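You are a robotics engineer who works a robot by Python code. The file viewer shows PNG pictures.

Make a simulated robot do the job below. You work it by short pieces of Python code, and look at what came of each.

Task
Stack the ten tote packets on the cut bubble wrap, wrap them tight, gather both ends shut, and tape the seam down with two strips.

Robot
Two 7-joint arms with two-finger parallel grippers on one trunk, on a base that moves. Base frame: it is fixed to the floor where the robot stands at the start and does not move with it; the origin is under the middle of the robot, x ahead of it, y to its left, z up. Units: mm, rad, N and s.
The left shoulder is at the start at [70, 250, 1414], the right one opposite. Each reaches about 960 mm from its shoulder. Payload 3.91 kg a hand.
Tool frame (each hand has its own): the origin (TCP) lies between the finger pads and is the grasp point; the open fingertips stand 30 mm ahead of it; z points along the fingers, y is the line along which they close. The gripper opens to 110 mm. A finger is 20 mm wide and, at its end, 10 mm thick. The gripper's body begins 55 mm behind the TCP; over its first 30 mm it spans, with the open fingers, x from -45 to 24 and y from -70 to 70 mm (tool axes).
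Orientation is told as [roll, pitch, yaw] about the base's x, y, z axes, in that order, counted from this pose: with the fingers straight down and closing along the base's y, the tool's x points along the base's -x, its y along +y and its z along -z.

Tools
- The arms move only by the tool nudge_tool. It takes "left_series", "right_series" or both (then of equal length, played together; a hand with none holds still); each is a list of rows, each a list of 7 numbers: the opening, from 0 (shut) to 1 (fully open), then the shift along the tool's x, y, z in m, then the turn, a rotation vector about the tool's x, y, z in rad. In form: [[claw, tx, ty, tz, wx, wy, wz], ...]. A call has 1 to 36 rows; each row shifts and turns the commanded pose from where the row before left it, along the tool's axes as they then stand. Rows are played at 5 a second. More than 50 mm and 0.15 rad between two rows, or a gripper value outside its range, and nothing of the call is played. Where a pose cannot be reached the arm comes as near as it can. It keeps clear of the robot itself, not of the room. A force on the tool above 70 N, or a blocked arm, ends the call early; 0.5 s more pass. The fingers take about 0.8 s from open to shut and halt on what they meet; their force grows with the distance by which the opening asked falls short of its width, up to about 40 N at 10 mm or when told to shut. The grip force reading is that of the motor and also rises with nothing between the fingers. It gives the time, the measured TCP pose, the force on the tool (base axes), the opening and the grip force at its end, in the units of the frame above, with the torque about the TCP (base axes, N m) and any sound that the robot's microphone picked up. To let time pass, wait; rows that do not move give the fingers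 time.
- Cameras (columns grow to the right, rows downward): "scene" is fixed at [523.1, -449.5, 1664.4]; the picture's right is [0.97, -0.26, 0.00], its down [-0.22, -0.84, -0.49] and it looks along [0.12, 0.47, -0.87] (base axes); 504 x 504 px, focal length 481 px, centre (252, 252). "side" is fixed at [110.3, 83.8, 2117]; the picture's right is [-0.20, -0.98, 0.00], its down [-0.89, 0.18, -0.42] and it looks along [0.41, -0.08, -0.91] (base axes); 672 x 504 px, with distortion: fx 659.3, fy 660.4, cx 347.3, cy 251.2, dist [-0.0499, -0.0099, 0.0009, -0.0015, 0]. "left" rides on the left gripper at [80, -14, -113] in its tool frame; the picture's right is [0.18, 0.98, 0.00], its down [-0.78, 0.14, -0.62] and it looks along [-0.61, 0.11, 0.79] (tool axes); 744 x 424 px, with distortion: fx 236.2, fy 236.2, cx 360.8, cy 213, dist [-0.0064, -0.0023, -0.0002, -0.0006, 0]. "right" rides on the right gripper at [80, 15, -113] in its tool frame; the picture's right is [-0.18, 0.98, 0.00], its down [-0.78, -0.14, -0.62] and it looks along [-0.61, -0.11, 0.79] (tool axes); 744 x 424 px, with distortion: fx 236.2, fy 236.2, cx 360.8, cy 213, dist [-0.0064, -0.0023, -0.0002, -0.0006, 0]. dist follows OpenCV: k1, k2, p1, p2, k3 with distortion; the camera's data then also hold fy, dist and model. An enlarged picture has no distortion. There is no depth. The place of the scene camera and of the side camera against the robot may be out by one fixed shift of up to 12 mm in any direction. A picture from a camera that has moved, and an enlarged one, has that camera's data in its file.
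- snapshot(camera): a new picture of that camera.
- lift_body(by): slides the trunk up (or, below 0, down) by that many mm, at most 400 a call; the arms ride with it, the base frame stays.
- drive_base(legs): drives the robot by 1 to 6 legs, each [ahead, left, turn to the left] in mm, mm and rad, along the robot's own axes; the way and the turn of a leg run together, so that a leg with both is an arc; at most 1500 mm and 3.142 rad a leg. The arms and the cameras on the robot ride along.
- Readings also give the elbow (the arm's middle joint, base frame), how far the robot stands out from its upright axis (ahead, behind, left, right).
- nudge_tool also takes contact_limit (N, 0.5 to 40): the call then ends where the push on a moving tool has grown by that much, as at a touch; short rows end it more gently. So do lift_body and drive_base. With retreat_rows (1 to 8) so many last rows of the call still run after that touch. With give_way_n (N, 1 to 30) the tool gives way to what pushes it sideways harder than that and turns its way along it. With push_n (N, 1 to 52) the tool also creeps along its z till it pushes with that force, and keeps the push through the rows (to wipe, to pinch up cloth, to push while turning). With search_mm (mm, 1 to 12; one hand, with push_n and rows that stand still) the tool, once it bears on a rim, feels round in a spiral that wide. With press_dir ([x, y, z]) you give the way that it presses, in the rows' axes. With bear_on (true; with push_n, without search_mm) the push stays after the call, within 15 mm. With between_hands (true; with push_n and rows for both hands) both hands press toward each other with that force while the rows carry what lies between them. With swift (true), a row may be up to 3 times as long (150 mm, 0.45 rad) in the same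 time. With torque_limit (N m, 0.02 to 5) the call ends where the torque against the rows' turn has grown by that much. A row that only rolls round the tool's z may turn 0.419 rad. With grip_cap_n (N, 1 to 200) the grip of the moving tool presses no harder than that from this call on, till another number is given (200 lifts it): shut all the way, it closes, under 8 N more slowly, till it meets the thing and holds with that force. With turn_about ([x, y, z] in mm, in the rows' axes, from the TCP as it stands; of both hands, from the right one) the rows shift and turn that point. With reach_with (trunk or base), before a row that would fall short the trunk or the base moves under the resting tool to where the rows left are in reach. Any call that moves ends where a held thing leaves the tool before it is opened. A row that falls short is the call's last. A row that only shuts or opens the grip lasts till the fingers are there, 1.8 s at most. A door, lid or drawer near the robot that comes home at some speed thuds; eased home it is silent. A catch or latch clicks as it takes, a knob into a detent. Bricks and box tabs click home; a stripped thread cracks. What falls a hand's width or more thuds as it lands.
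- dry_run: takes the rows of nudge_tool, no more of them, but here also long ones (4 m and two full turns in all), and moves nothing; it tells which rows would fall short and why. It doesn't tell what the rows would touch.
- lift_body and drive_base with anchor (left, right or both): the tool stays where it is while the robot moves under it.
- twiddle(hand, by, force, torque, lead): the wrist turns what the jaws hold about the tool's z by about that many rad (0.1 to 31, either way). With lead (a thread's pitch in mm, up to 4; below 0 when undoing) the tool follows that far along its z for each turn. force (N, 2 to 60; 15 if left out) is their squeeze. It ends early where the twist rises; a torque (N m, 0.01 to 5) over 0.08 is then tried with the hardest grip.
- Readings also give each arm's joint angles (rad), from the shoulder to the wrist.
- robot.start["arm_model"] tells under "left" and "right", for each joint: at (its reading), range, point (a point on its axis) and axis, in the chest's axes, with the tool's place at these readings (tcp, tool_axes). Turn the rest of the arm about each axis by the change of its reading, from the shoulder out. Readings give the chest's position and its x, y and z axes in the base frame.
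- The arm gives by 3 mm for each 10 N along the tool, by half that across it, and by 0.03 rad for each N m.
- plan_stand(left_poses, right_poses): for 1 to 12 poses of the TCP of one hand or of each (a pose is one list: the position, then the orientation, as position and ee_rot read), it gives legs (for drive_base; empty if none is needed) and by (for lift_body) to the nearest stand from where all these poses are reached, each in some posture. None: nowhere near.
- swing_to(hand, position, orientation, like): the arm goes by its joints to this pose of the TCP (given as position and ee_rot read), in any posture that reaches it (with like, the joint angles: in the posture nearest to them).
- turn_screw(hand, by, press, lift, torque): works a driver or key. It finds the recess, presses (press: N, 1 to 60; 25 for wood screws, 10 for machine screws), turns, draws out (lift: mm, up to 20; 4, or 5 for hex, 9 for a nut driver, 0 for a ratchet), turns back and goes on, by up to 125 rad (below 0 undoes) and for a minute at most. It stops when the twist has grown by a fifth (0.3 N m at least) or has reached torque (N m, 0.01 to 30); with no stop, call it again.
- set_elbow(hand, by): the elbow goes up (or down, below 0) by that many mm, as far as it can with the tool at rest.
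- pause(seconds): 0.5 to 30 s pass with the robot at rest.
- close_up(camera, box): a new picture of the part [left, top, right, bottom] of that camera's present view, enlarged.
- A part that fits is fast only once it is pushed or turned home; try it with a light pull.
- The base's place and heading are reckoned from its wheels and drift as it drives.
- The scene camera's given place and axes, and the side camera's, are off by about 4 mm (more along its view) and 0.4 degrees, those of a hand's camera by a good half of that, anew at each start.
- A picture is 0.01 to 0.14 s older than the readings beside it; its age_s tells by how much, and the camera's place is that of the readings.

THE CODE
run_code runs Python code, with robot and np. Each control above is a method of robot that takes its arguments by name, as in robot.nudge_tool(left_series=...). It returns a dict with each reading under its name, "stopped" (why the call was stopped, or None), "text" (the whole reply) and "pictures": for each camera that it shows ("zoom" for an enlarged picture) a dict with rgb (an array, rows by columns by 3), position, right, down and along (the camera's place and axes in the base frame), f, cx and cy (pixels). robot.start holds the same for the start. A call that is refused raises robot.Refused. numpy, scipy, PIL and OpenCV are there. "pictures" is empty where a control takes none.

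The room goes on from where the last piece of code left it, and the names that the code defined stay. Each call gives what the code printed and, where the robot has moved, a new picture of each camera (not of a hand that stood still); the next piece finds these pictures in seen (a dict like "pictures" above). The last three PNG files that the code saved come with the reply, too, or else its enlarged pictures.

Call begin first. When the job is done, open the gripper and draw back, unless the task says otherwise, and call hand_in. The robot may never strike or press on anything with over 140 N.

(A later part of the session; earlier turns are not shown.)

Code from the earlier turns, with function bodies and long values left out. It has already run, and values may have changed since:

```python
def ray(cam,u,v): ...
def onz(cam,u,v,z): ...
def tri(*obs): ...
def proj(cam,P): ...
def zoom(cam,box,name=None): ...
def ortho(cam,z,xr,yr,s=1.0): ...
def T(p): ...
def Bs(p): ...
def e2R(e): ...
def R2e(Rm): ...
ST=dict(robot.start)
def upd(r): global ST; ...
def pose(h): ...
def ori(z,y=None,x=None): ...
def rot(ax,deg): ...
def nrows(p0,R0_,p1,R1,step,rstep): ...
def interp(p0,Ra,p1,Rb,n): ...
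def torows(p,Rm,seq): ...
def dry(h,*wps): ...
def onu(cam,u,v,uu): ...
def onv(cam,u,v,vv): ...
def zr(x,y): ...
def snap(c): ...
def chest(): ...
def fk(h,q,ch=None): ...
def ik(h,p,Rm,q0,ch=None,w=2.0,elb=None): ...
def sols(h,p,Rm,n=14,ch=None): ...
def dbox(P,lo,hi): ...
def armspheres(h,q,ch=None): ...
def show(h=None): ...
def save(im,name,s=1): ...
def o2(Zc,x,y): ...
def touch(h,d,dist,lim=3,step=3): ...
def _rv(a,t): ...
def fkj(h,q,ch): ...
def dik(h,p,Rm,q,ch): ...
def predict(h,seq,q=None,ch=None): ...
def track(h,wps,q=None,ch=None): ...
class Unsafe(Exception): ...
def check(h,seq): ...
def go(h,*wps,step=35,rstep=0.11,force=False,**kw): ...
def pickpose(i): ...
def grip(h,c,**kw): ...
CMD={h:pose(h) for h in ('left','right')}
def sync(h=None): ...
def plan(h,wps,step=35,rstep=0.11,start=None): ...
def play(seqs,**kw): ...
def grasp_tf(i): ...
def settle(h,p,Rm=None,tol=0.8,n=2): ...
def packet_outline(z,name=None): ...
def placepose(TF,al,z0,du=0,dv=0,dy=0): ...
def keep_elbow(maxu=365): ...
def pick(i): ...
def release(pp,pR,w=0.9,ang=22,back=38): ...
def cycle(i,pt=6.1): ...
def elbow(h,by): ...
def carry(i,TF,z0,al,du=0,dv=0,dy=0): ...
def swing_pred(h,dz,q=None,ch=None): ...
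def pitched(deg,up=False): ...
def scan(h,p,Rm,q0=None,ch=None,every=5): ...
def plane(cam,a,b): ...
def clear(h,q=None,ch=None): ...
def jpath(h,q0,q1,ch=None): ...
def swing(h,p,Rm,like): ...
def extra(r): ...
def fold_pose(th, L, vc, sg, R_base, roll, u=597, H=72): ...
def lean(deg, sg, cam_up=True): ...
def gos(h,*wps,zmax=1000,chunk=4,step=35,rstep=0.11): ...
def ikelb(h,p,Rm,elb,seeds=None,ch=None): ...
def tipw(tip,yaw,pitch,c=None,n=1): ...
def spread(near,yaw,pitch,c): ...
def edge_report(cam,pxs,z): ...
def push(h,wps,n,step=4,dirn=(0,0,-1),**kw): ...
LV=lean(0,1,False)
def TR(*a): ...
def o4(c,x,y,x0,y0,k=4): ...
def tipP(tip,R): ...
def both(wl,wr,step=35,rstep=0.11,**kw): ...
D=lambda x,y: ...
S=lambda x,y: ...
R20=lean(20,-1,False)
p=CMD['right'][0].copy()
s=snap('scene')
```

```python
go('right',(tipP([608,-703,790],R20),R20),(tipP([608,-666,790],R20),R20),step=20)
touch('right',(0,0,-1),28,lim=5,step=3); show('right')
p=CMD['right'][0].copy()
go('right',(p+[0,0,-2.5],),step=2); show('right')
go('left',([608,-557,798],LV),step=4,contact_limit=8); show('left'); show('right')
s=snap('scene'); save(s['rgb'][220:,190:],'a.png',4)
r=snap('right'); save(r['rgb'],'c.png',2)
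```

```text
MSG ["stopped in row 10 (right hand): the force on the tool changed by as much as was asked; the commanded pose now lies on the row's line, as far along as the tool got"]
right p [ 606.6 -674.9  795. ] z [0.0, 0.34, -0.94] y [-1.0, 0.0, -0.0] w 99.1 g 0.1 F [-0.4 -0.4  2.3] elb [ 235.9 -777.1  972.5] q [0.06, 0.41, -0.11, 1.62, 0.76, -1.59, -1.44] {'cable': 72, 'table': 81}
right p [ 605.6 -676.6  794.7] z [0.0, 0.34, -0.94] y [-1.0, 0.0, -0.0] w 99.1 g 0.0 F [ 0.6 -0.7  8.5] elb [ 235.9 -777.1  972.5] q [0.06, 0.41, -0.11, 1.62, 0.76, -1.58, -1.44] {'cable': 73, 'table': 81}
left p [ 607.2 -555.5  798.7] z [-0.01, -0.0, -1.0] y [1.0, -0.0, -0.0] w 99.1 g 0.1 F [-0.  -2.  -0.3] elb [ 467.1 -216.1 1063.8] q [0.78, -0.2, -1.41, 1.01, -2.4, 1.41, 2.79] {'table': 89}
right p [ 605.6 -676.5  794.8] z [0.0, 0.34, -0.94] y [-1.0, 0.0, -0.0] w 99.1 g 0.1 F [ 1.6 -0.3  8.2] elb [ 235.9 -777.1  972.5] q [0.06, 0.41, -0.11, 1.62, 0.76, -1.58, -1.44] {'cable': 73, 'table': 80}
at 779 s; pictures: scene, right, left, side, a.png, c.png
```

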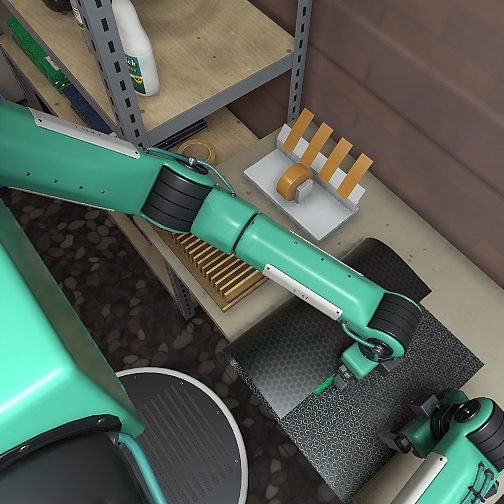

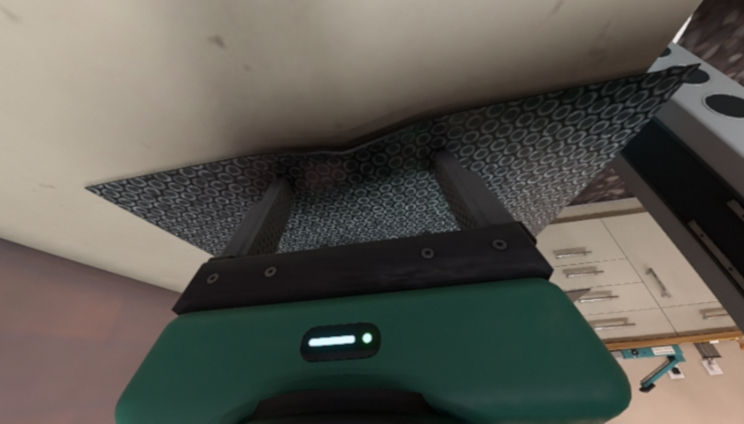

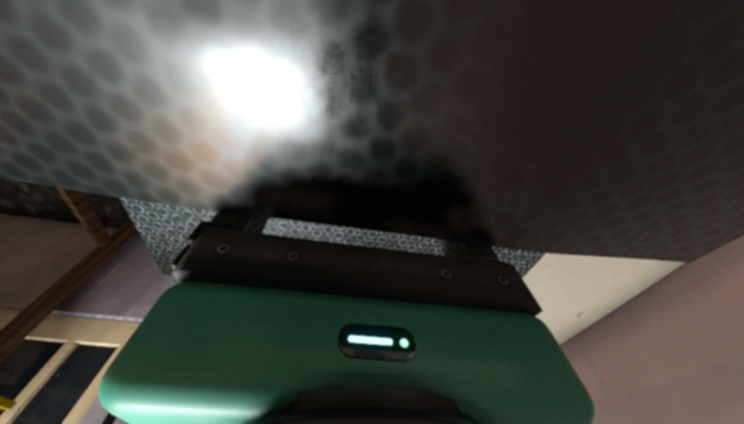

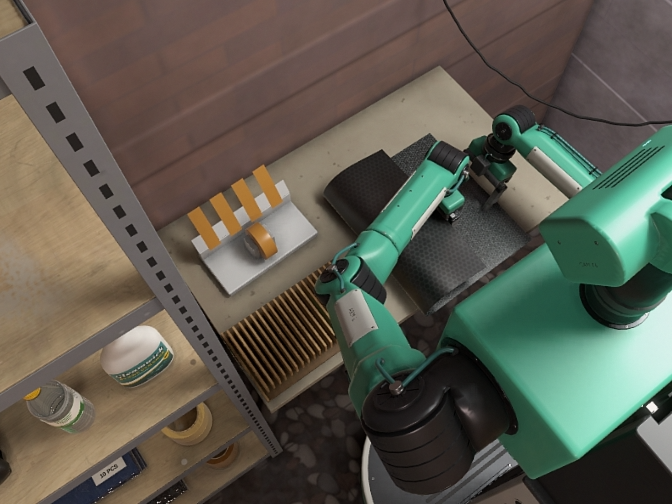

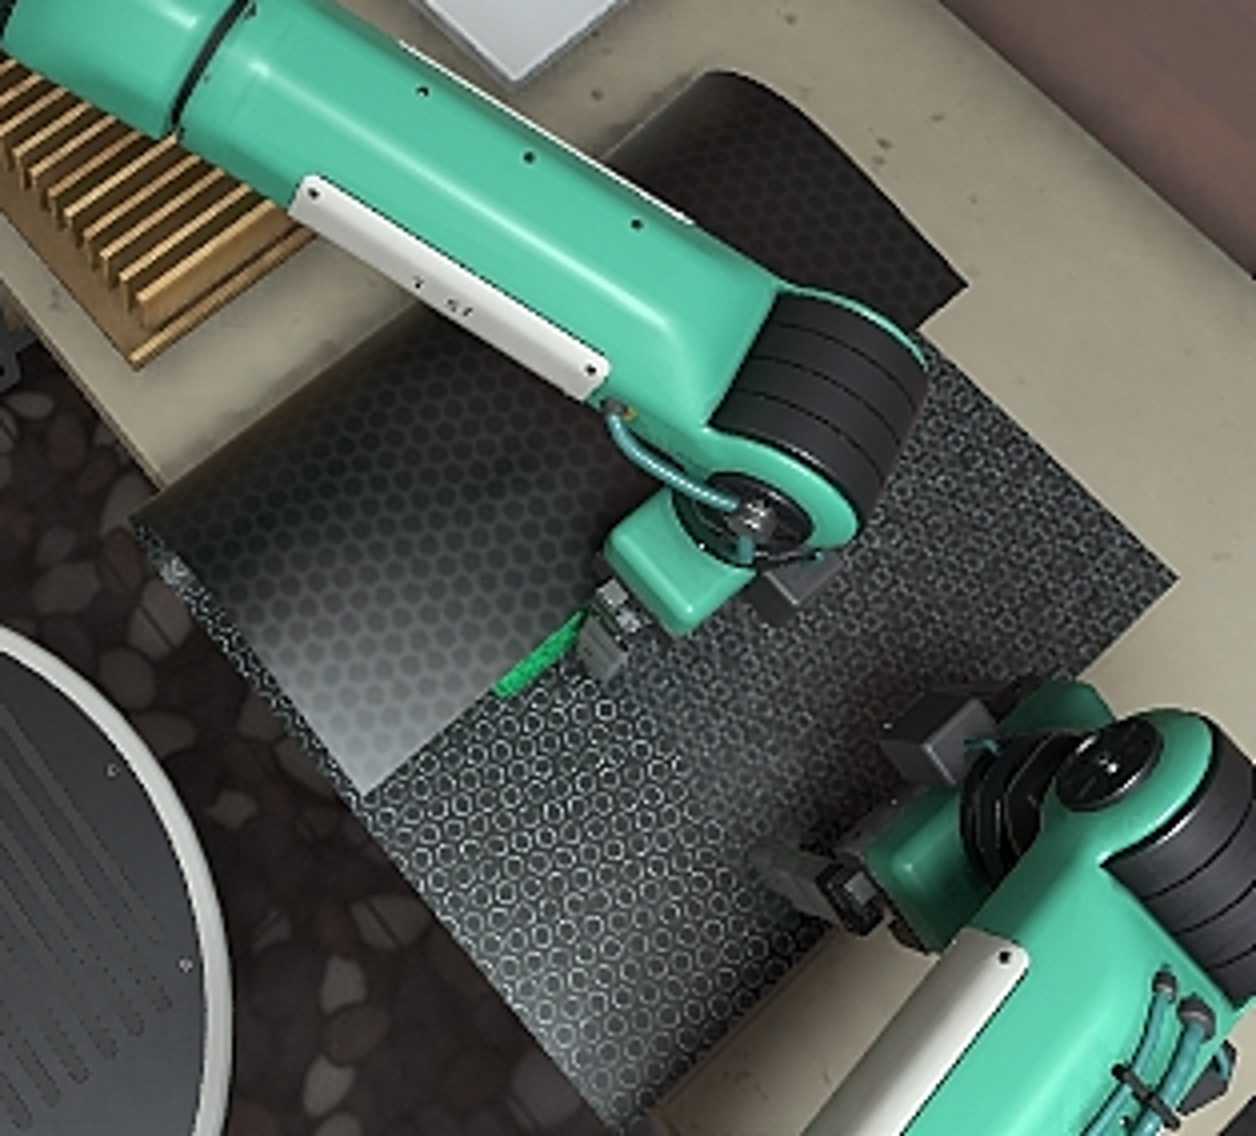

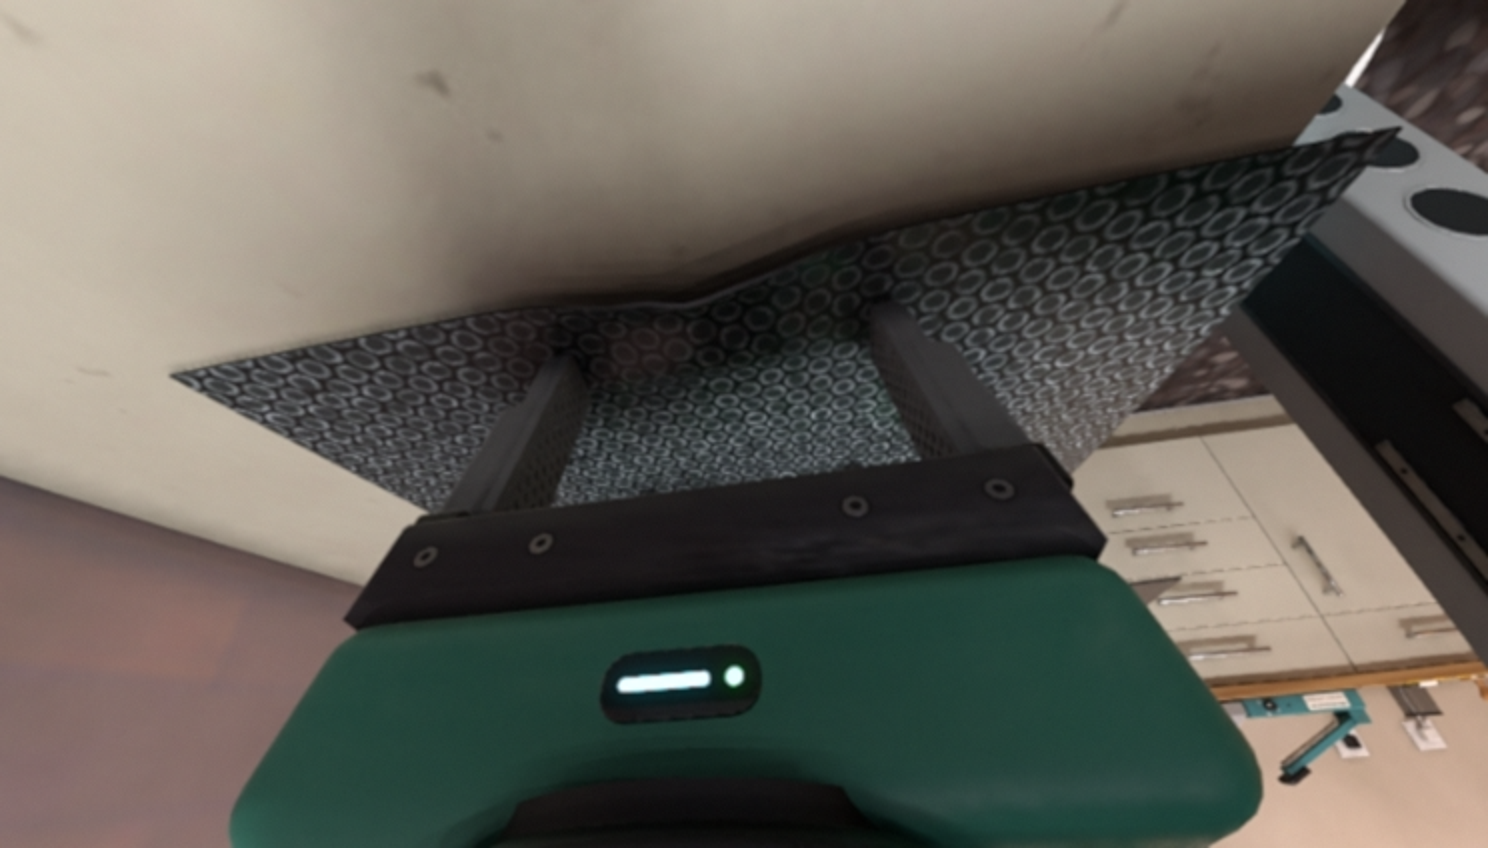

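```python
p=CMD['right'][0].copy()
go('right',(p+[0,-21,0],),step=3); show('right'); show('left')
s=snap('scene'); save(s['rgb'][220:,190:],'a.png',4)
sd=snap('side'); save(sd['rgb'][80:320,300:570],'b.png',4)
```

```text
right p [ 607.2 -695.1  793.6] z [0.0, 0.34, -0.94] y [-1.0, 0.0, -0.0] w 99.1 g 0.1 F [-0.3  3.7  7.8] elb [ 235.1 -785.6  975.1] q [0.06, 0.44, -0.09, 1.6, 0.79, -1.58, -1.47] {'cable': 56, 'table': 79}
left p [ 607.2 -555.6  798.8] z [-0.01, -0.0, -1.0] y [1.0, -0.0, -0.0] w 99.1 g 0.1 F [ 0.6 -1.7 -0.5] elb [ 466.7 -222.3 1063. ] q [0.78, -0.2, -1.41, 1.01, -2.4, 1.41, 2.79] {'table': 88}
at 781 s; pictures: scene, right, side, a.png, b.png
```

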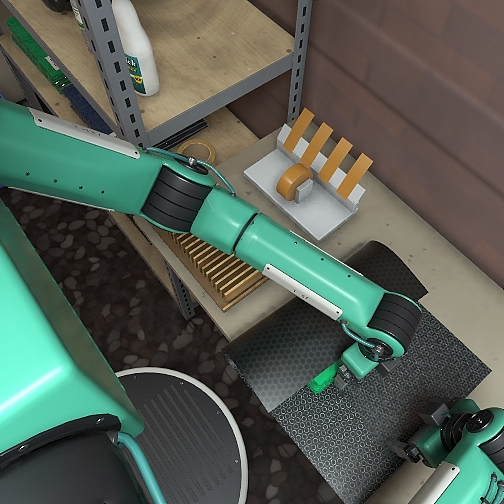

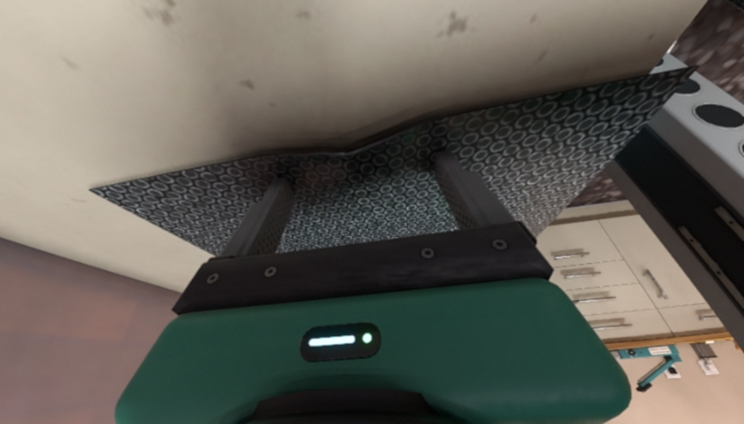

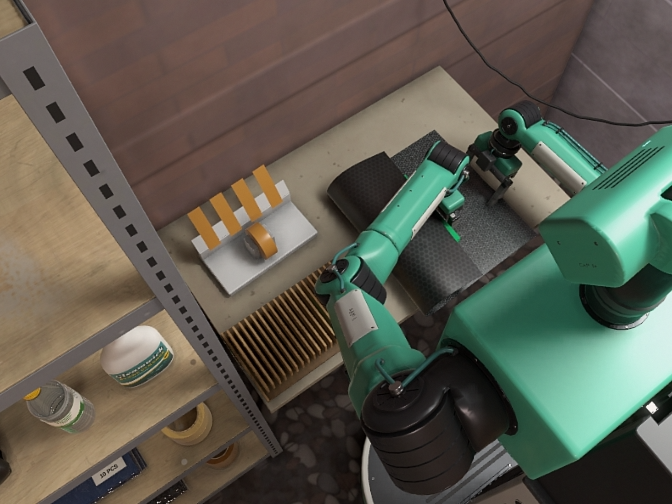

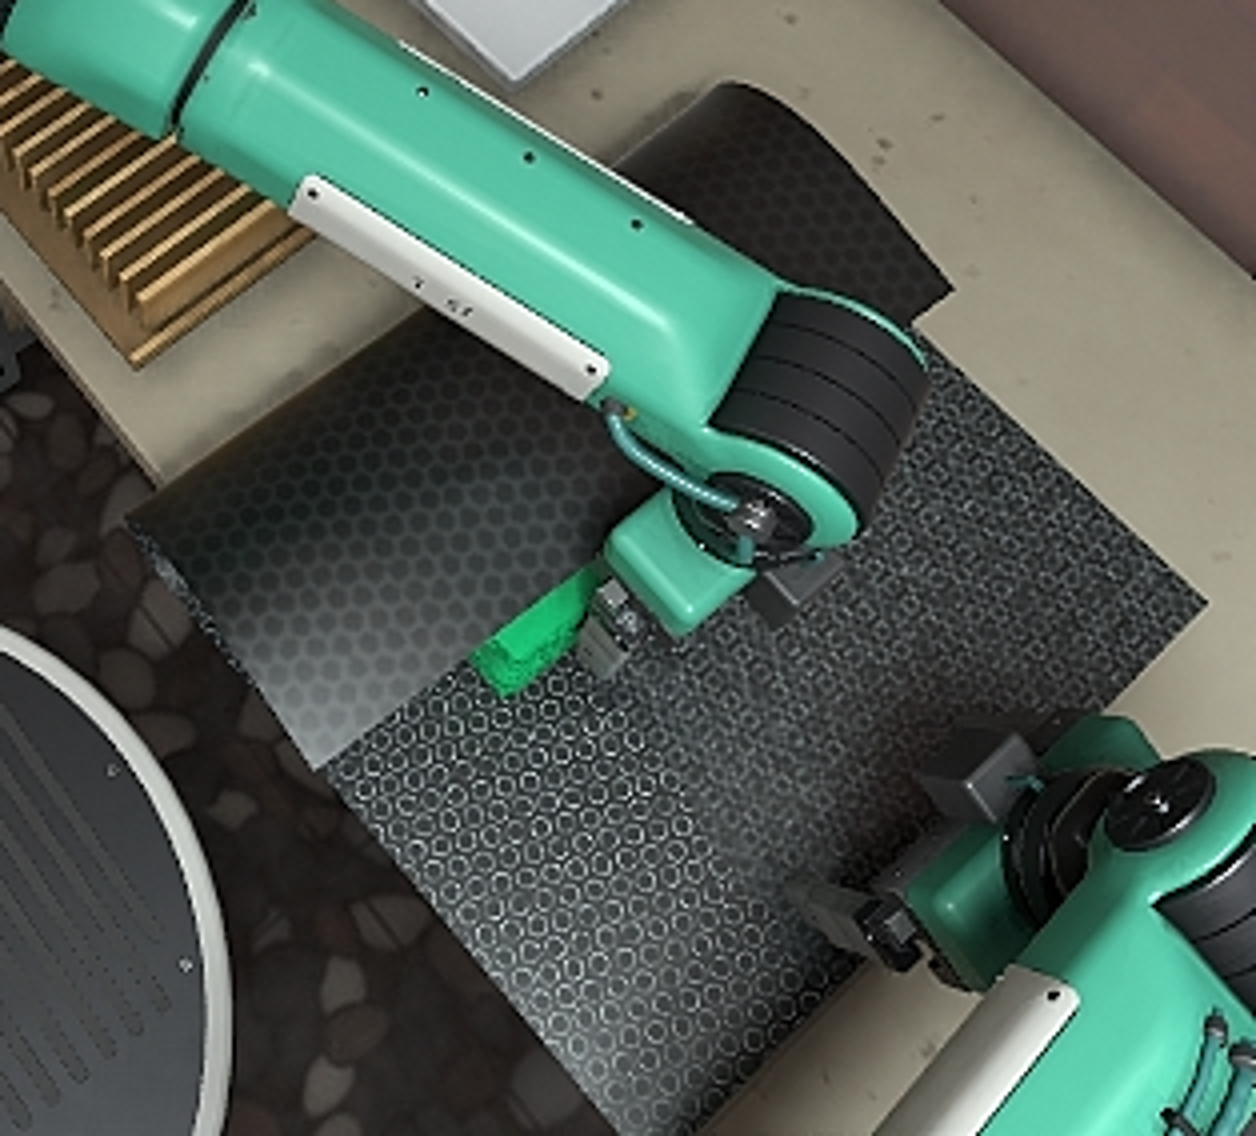

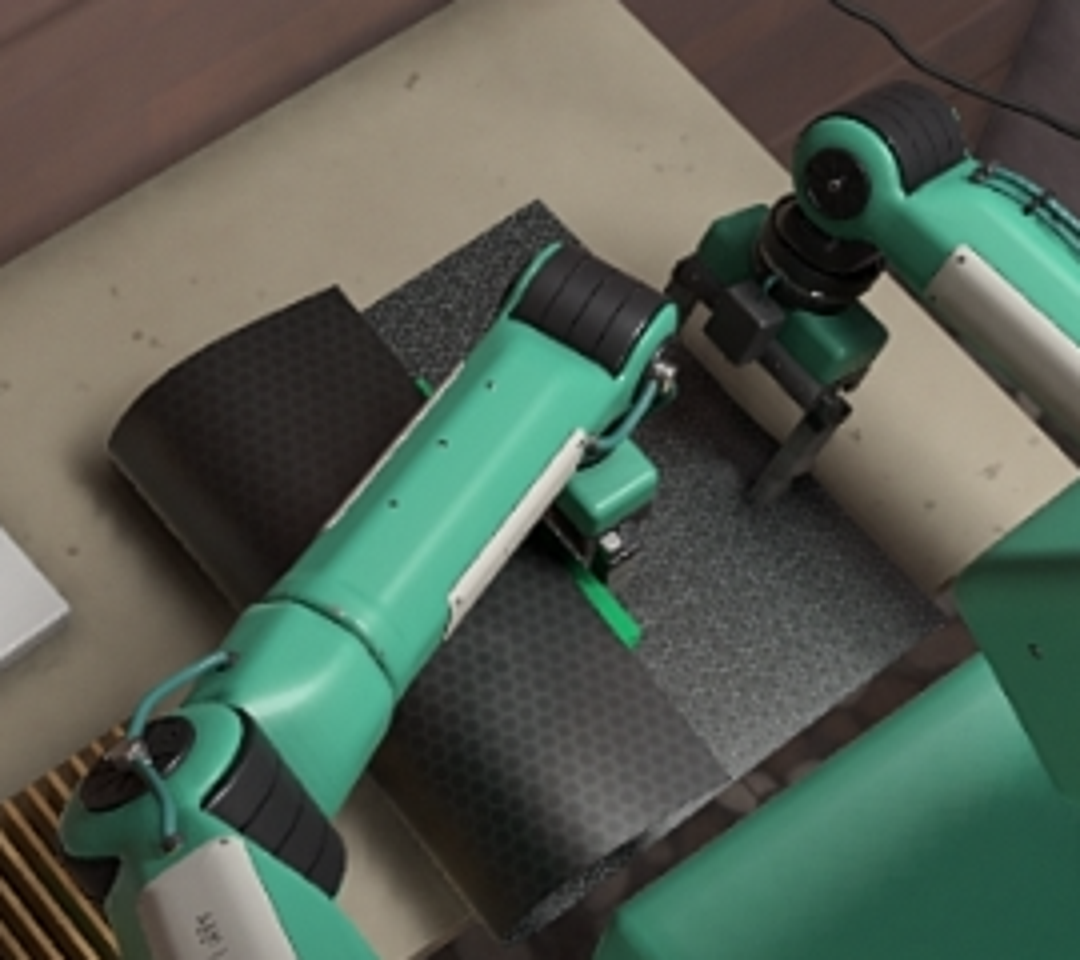

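```python
go('left',([608,-563,800],LV),step=5)
go('left',([608,-565,895],LV),step=25); elbow('left',-50); show('left')
gos('left',([607,-480,900],LV),zmax=990); show('left')
gos('left',([607,-420,895],LV),zmax=960); elbow('left',975-T(ST['left_elbow'])[2]); show('left')
go('left',([607,-354,885],LV)); elbow('left',975-T(ST['left_elbow'])[2]); show('left')
s=snap('scene'); save(s['rgb'][220:,190:],'a.png',4)
```

```text
left p [ 607.7 -565.2  896. ] z [-0.01, -0.0, -1.0] y [1.0, -0.0, -0.01] w 99.1 g 0.2 F [ 0.5 -0.1  0.2] elb [ 446.5 -232.1 1043.9] q [0.7, -0.24, -1.12, 1.21, -2.61, 1.73, 2.72] {}
left p [ 608.3 -481.8  901.8] z [-0.0, -0.0, -1.0] y [1.0, -0.0, -0.0] w 99.1 g 0.0 F [ 0.   0.  -0.4] elb [ 391.4 -193.6  995.9] q [0.5, -0.15, -0.87, 1.47, -2.84, 1.89, 2.52] {}
left p [ 607.5 -419.8  897.9] z [-0.0, -0.0, -1.0] y [1.0, -0.0, -0.0] w 99.1 g 0.1 F [ 0.9 -0.4  0.3] elb [ 384.7 -139.9  985.4] q [0.46, -0.02, -0.85, 1.6, -2.79, 1.91, 2.49] {}
left p [ 607.6 -353.1  884.1] z [-0.0, -0.0, -1.0] y [1.0, -0.0, -0.0] w 99.1 g 0.1 F [-0.9  0.1  0.6] elb [369.5 -78.8 981.1] q [0.43, 0.13, -0.82, 1.69, -2.72, 1.88, 2.45] {'shelf': 87}
at 791 s; pictures: scene, left, side, a.png
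```

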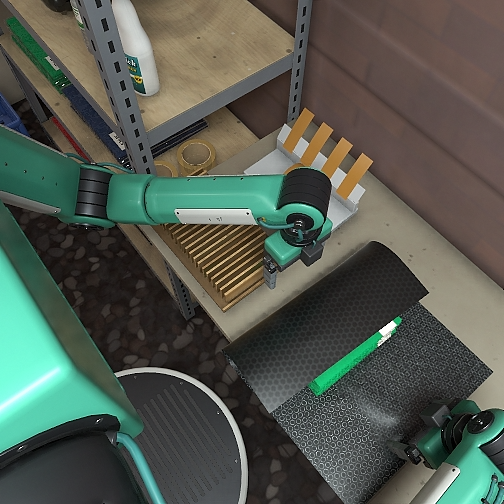

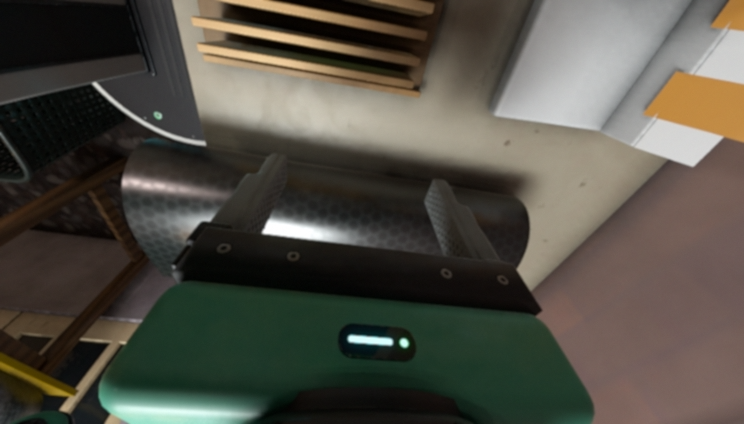

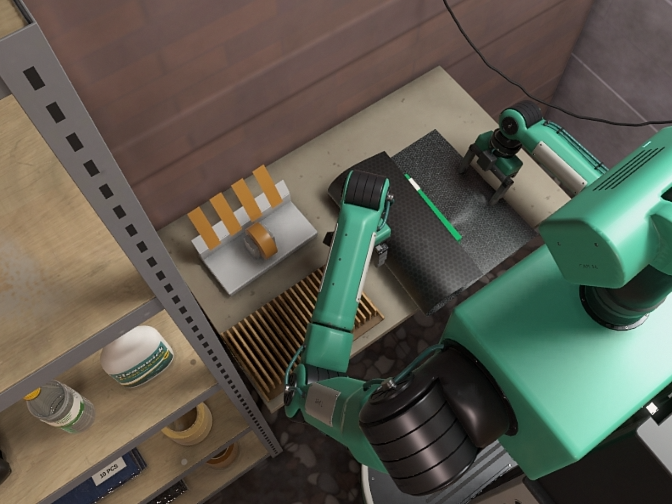

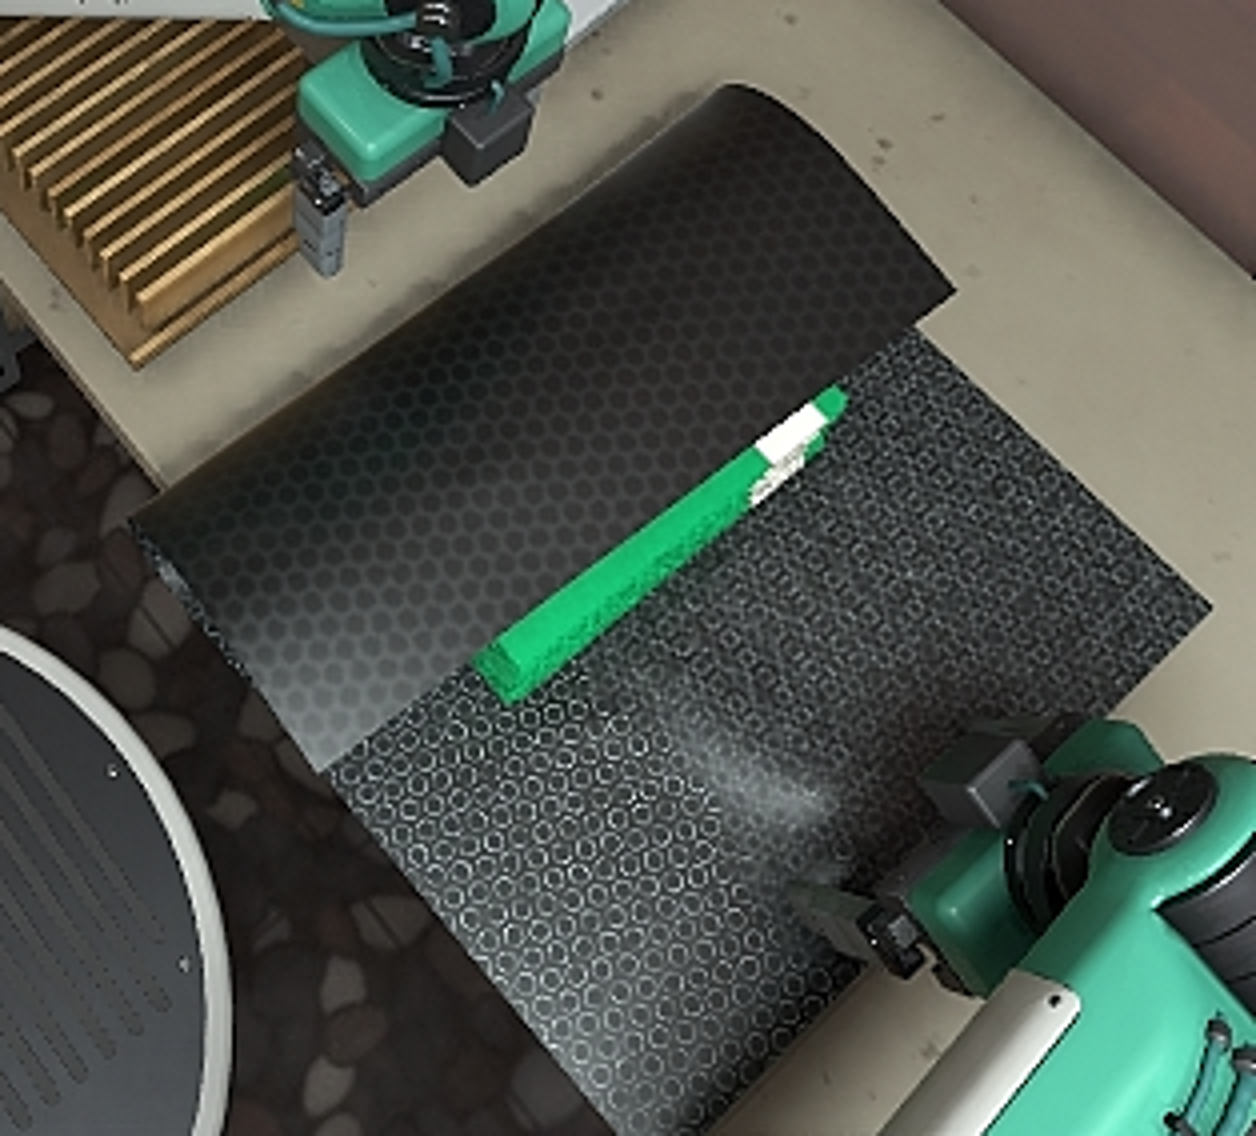

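```python
go('left',([607,-354,797],),step=20,contact_limit=5)
go('left',([607,-391,797],),step=5,contact_limit=6); show('left')
go('right',(CMD['right'][0]+[0,0,25],),step=8)
ww=[([560,-700,870],R20,0.0),([470,-700,880],pitched(25)),tipw([440,-690,840],30,45),tipw([395,-690,770],40,10),tipw([400,-690,742],40,0),tipw([430,-665,742],40,0)]
for x in ww[1:3]: print(np.round(x[1],2).tolist())
print(np.round(R20,2).tolist())
q=track('right',[([560,-700,870],R20,0.0),tipw([470,-680,850],70,50),tipw([400,-690,790],45,20),tipw([400,-690,742],40,0),tipw([430,-665,742],40,0)])
```

```text
left p [ 606.  -390.2  795.1] z [0.0, 0.0, -1.0] y [1.0, -0.0, 0.0] w 99.1 g 0.1 F [ 0.   1.3 -0.5] elb [391.2 -85.7 991.4] q [0.5, 0.12, -1.04, 1.45, -2.66, 1.61, 2.56] {'shelf': 75, 'table': 86}
[[-0.91, 0.0, 0.42], [0.0, 1.0, 0.0], [-0.42, 0.0, -0.91]]
[[0.61, 0.5, 0.61], [0.35, -0.87, 0.35], [0.71, 0.0, -0.71]]
[[0.0, -1.0, 0.0], [-0.94, 0.0, 0.34], [-0.34, -0.0, -0.94]]
   [ 560. -700.  870.] err 0.0 [-0.04, 0.5, -0.01, 1.88, 0.86, -1.73, -1.35] elb [ 198.  -810.7  983.9] wr [ 560.  -765.  1048.5] {'cable': 56}
   [ 463.4 -698.1  873. ] err 61.6 [1.48, 1.33, -2.53, 2.04, -0.81, 0.1, -1.58] elb [  296.9 -1006.1  1309. ] wr [ 421.6 -812.9 1018.4] {'lamp': -68, 'cable': 30}
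   [ 380.1 -709.9  800.3] err 0.1 [-0.71, 1.02, -0.42, 1.76, 0.23, 0.55, -2.94] elb [  66.2 -957.4 1160.9] wr [ 253.9 -836.3  865.2] {'lamp': -91, 'cable': 24, 'table': 77}
   [ 377.  -709.3  742. ] err 0.0 [-0.51, 0.75, -0.51, 1.33, 0.16, 1.05, -2.94] elb [  59.9 -884.4 1066.1] wr [ 231.5 -831.5  742. ] {'lamp': -61, 'table': 66}
   [ 407.  -684.3  742. ] err 0.0 [-0.46, 0.72, -0.53, 1.35, 0.15, 0.98, -2.93] elb [  71.6 -875.6 1052.5] wr [ 261.5 -806.5  742. ] {'lamp': 11, 'table': 39}
at 798 s; pictures: scene, right, left, side
```

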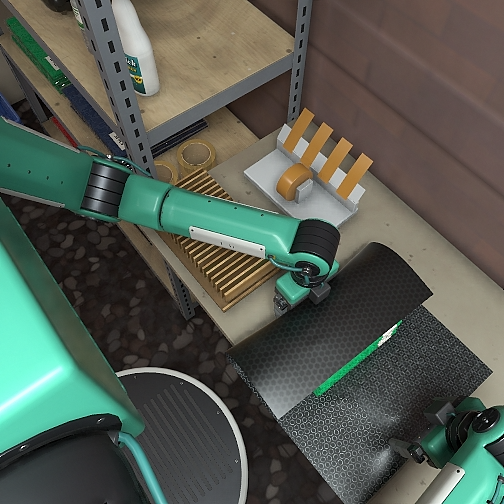

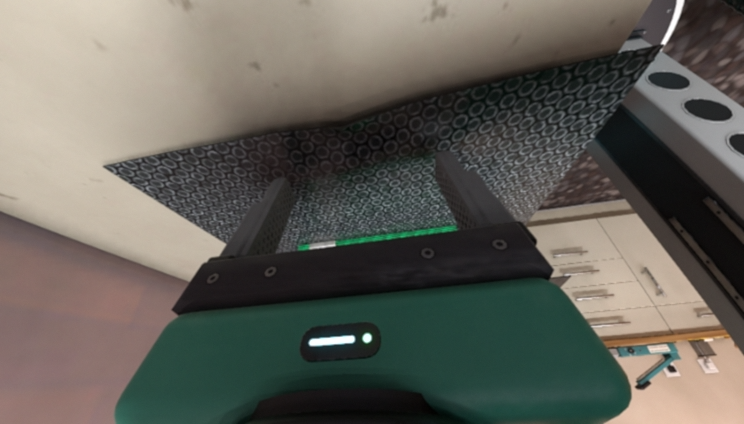

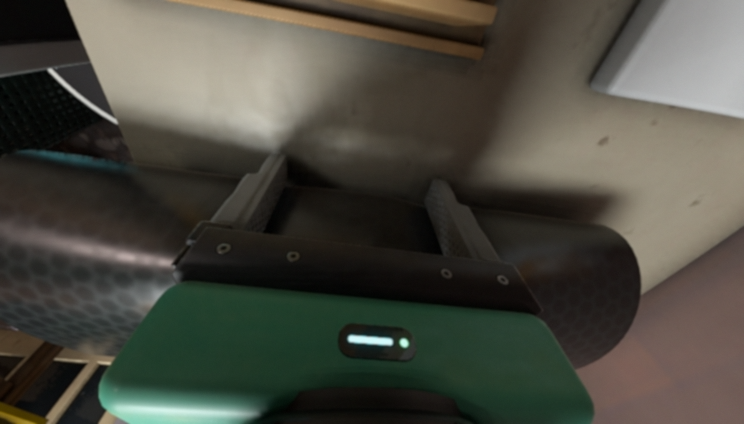

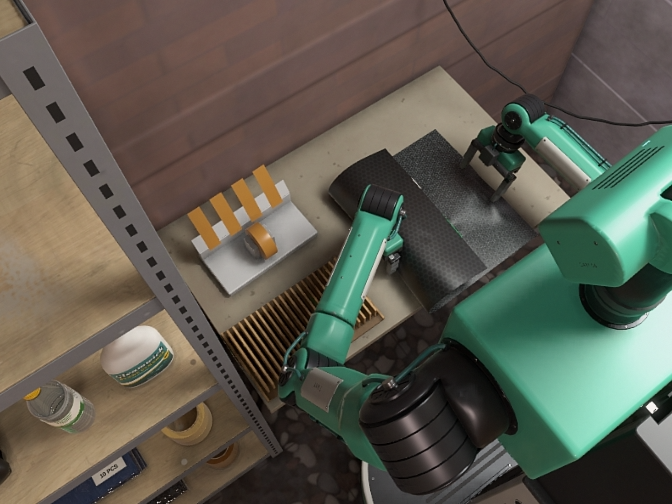

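```python
def tipd(tip,yaw,pitch,c=None,n=1):
    y,p=np.radians(yaw),np.radians(pitch);z=np.array([np.cos(p)*np.cos(y),np.cos(p)*np.sin(y),-np.sin(p)])
    return (np.array(tip,float)-30*z,ori(z,x=[0,0,-1]),c,n)
wa=[([560,-690,870],R20,0.0),tipd([470,-670,850],60,50),tipd([395,-680,790],40,20),tipd([395,-680,742],40,0),tipd([428,-655,742],40,0)]
wb=[tipd([432,-652,778],40,0),tipd([452,-640,790],42,18),tipd([490,-620,797],50,28),tipd([555,-606,806],65,30),tipd([606,-600,806],85,30),tipd([606,-562,800],90,30),tipd([606,-556,845],90,40),tipd([606,-490,845],90,45)]
q=track('right',wa+wb)
```

```text
[ 560. -690.  870.] err 0.0 [-0.04, 0.49, -0.02, 1.88, 0.85, -1.73, -1.34] elb [ 199.2 -806.   981.5] wr [ 560.  -755.  1048.5] {'cable': 60}
   [ 460.4 -686.7  873. ] err 0.0 [-0.46, 0.25, 0.35, 2.11, 1.02, -1.46, -1.2] elb [  37.  -723.7  982.1] wr [ 399.3 -792.5 1018.5] {'cable': 91}
   [ 373.4 -698.1  800.3] err 0.0 [-0.65, -0.05, 0.58, 1.8, 1.63, -1.23, -1.83] elb [ -37.2 -608.4 1008.6] wr [ 236.6 -812.9  865.2] {'cable': 115, 'table': 86}
   [ 372.  -699.3  742. ] err 0.0 [-0.48, -0.03, 0.62, 1.34, 1.94, -1.48, -2.2] elb [  21.3 -618.2  974.3] wr [ 226.4 -821.4  742. ] {'table': 73}
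   [ 405.  -674.3  742. ] err 0.0 [-0.44, -0.06, 0.58, 1.36, 1.9, -1.42, -2.18] elb [  36.2 -605.6  967.9] wr [ 259.4 -796.4  742. ] {'table': 41}
   [ 409.  -671.3  778. ] err 0.0 [-0.49, -0.08, 0.58, 1.51, 1.9, -1.39, -2.09] elb [  19.8 -596.3  975.8] wr [ 263.4 -793.4  778. ] {'table': 39}
   [ 430.8 -659.1  799.3] err 0.0 [-0.56, -0.05, 0.48, 1.79, 1.57, -1.17, -1.78] elb [  -4.9 -608.3  988.2] wr [ 296.5 -780.   858. ] {'table': 37}
   [ 473.  -640.3  811.1] err 0.0 [-0.49, 0.05, 0.36, 1.86, 1.31, -1.18, -1.53] elb [  23.1 -647.   974.5] wr [ 365.1 -768.8  900.3] {'table': 46}
   [ 544.  -629.5  821. ] err 0.0 [-0.25, 0.2, 0.23, 1.73, 1.29, -1.34, -1.49] elb [ 113.7 -702.5  952.3] wr [ 474.5 -778.7  916. ] {'table': 17, 'cable': 116}
   [ 603.7 -625.9  821. ] err 0.0 [0.03, 0.31, 0.08, 1.45, 1.35, -1.56, -1.63] elb [ 224.  -743.3  956.4] wr [ 589.4 -789.8  916. ] {'cable': 50, 'table': 20}
   [ 606. -588.  815.] err 0.0 [0.07, 0.28, 0.0, 1.43, 1.32, -1.58, -1.65] elb [ 238.7 -730.3  953.9] wr [ 606.  -752.5  910. ] {'cable': 65, 'table': 14}
   [ 606.  -579.   864.3] err 0.0 [0.06, 0.32, -0.05, 1.65, 1.19, -1.6, -1.43] elb [ 237.1 -744.2  958. ] wr [ 606.  -724.6  986.4] {'cable': 97, 'table': 51}
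   [ 606.  -511.2  866.2] err 0.0 [0.09, 0.25, -0.17, 1.72, 1.03, -1.56, -1.3] elb [ 245.4 -714.6  950.5] wr [ 606.  -645.6 1000.5] {'table': 96}
at 798 s; pictures: none, as the robot has not moved
```

```python
gos('right',*wa[:3],zmax=1000); show('right')
go('right',wa[3]); show('right')
r=snap('right'); save(r['rgb'],'c.png',2)
sd=snap('side'); save(sd['rgb'][80:320,300:570],'b.png',4)
```

```text
right p [ 373.6 -698.9  800.8] z [0.72, 0.61, -0.34] y [-0.64, 0.76, -0.0] w 0.0 g 31.2 F [0.1 0.1 0.2] elb [ -34.6 -601.3 1006.6] q [-0.64, -0.07, 0.6, 1.8, 1.63, -1.26, -1.83] {'table': 91}
right p [ 373.2 -698.6  742.8] z [0.76, 0.64, 0.0] y [-0.64, 0.76, -0.0] w 0.0 g 31.1 F [-0.6 -0.4 -0.2] elb [  22.7 -613.7  976.5] q [-0.48, -0.04, 0.64, 1.34, 1.93, -1.5, -2.2] {'table': 76}
at 805 s; pictures: scene, right, side, c.png, b.png
```

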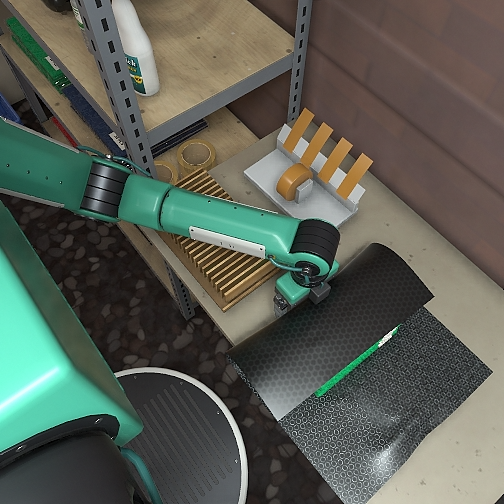

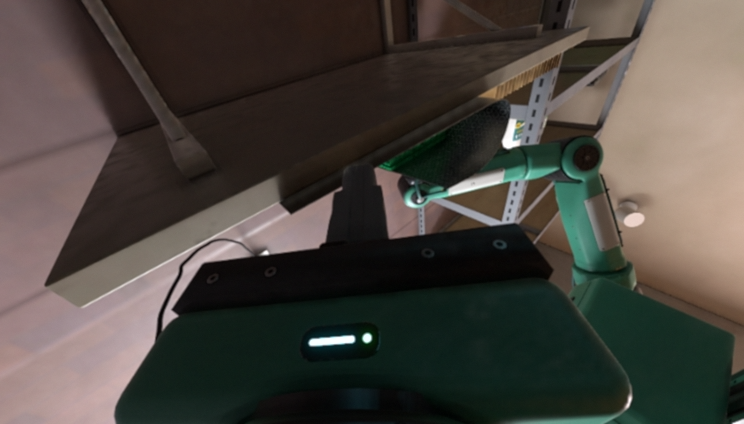

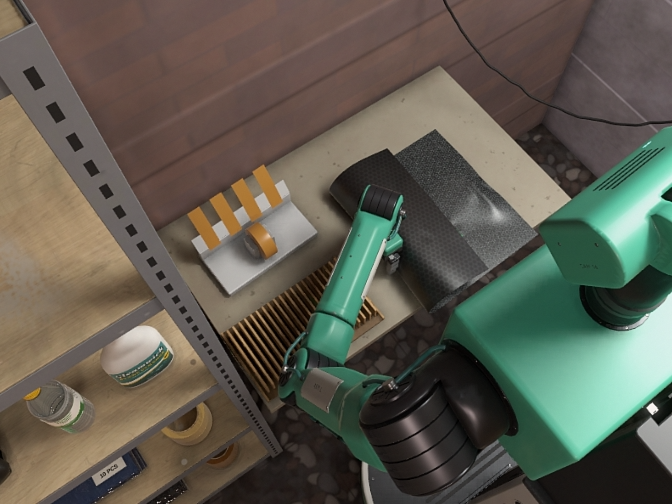

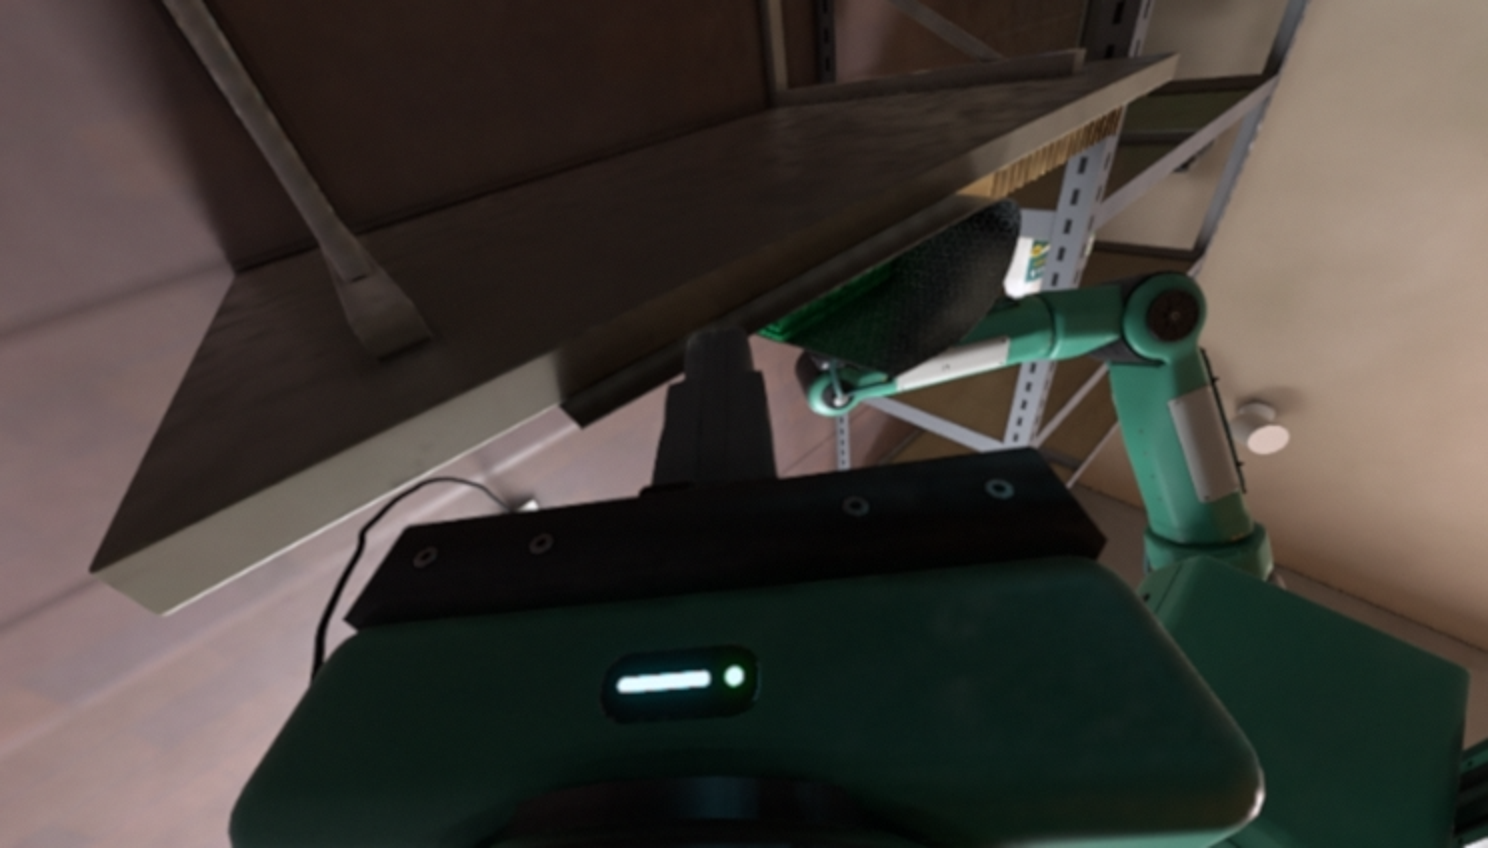

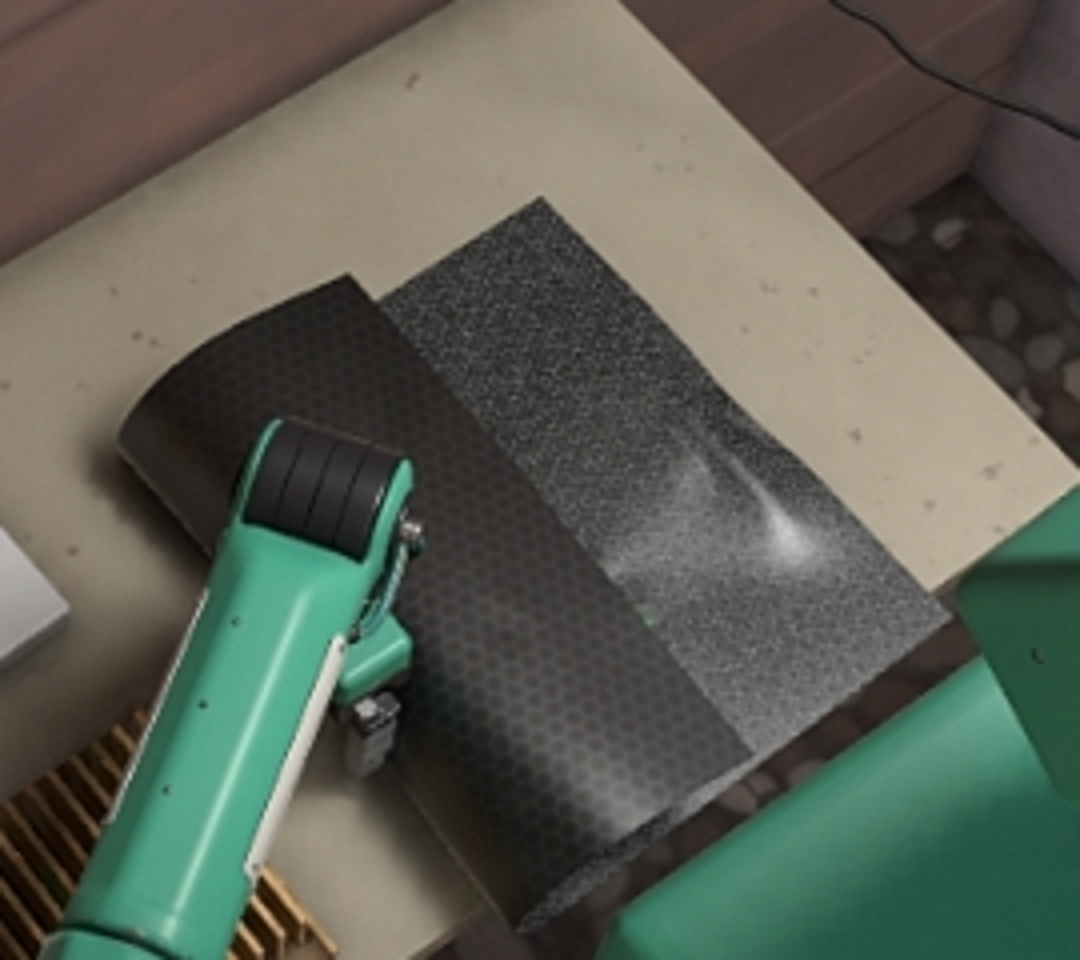

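```python
print(TR(o2(r,583,428),o4(sd,950,617,300,80)), T(onz(*o4(sd,950,617,300,80),760)), T(onz(*o4(sd,755,757,300,80),760)))
go('right',tipd([434,-660,742],40,0),step=10,contact_limit=4); show('right')
go('right',tipd([437,-658,778],40,0),step=10); show('right')
sd=snap('side'); save(sd['rgb'][80:320,300:570],'b.png',4)
s=snap('scene'); save(s['rgb'][220:,190:],'a.png',4)
```

```text
(array([ 428.3, -723.5,  758.2]), array([2.3, 2.3])) [ 428. -720.  760.] [ 427.5 -570.   760. ]
right p [ 411.7 -677.9  739.9] z [0.77, 0.64, -0.0] y [-0.64, 0.77, -0.0] w 0.0 g 31.1 F [ 0.3  0.5 -0.2] elb [  43.3 -602.1  964.5] q [-0.42, -0.07, 0.61, 1.35, 1.88, -1.44, -2.17] {'table': 36}
right p [ 413.2 -675.9  779.3] z [0.77, 0.64, -0.0] y [-0.64, 0.77, -0.0] w 0.0 g 30.9 F [-0.2  0.1  0.1] elb [  25.9 -594.7  971. ] q [-0.47, -0.09, 0.61, 1.51, 1.88, -1.41, -2.07] {'table': 36}
at 809 s; pictures: scene, right, side, b.png, a.png
```

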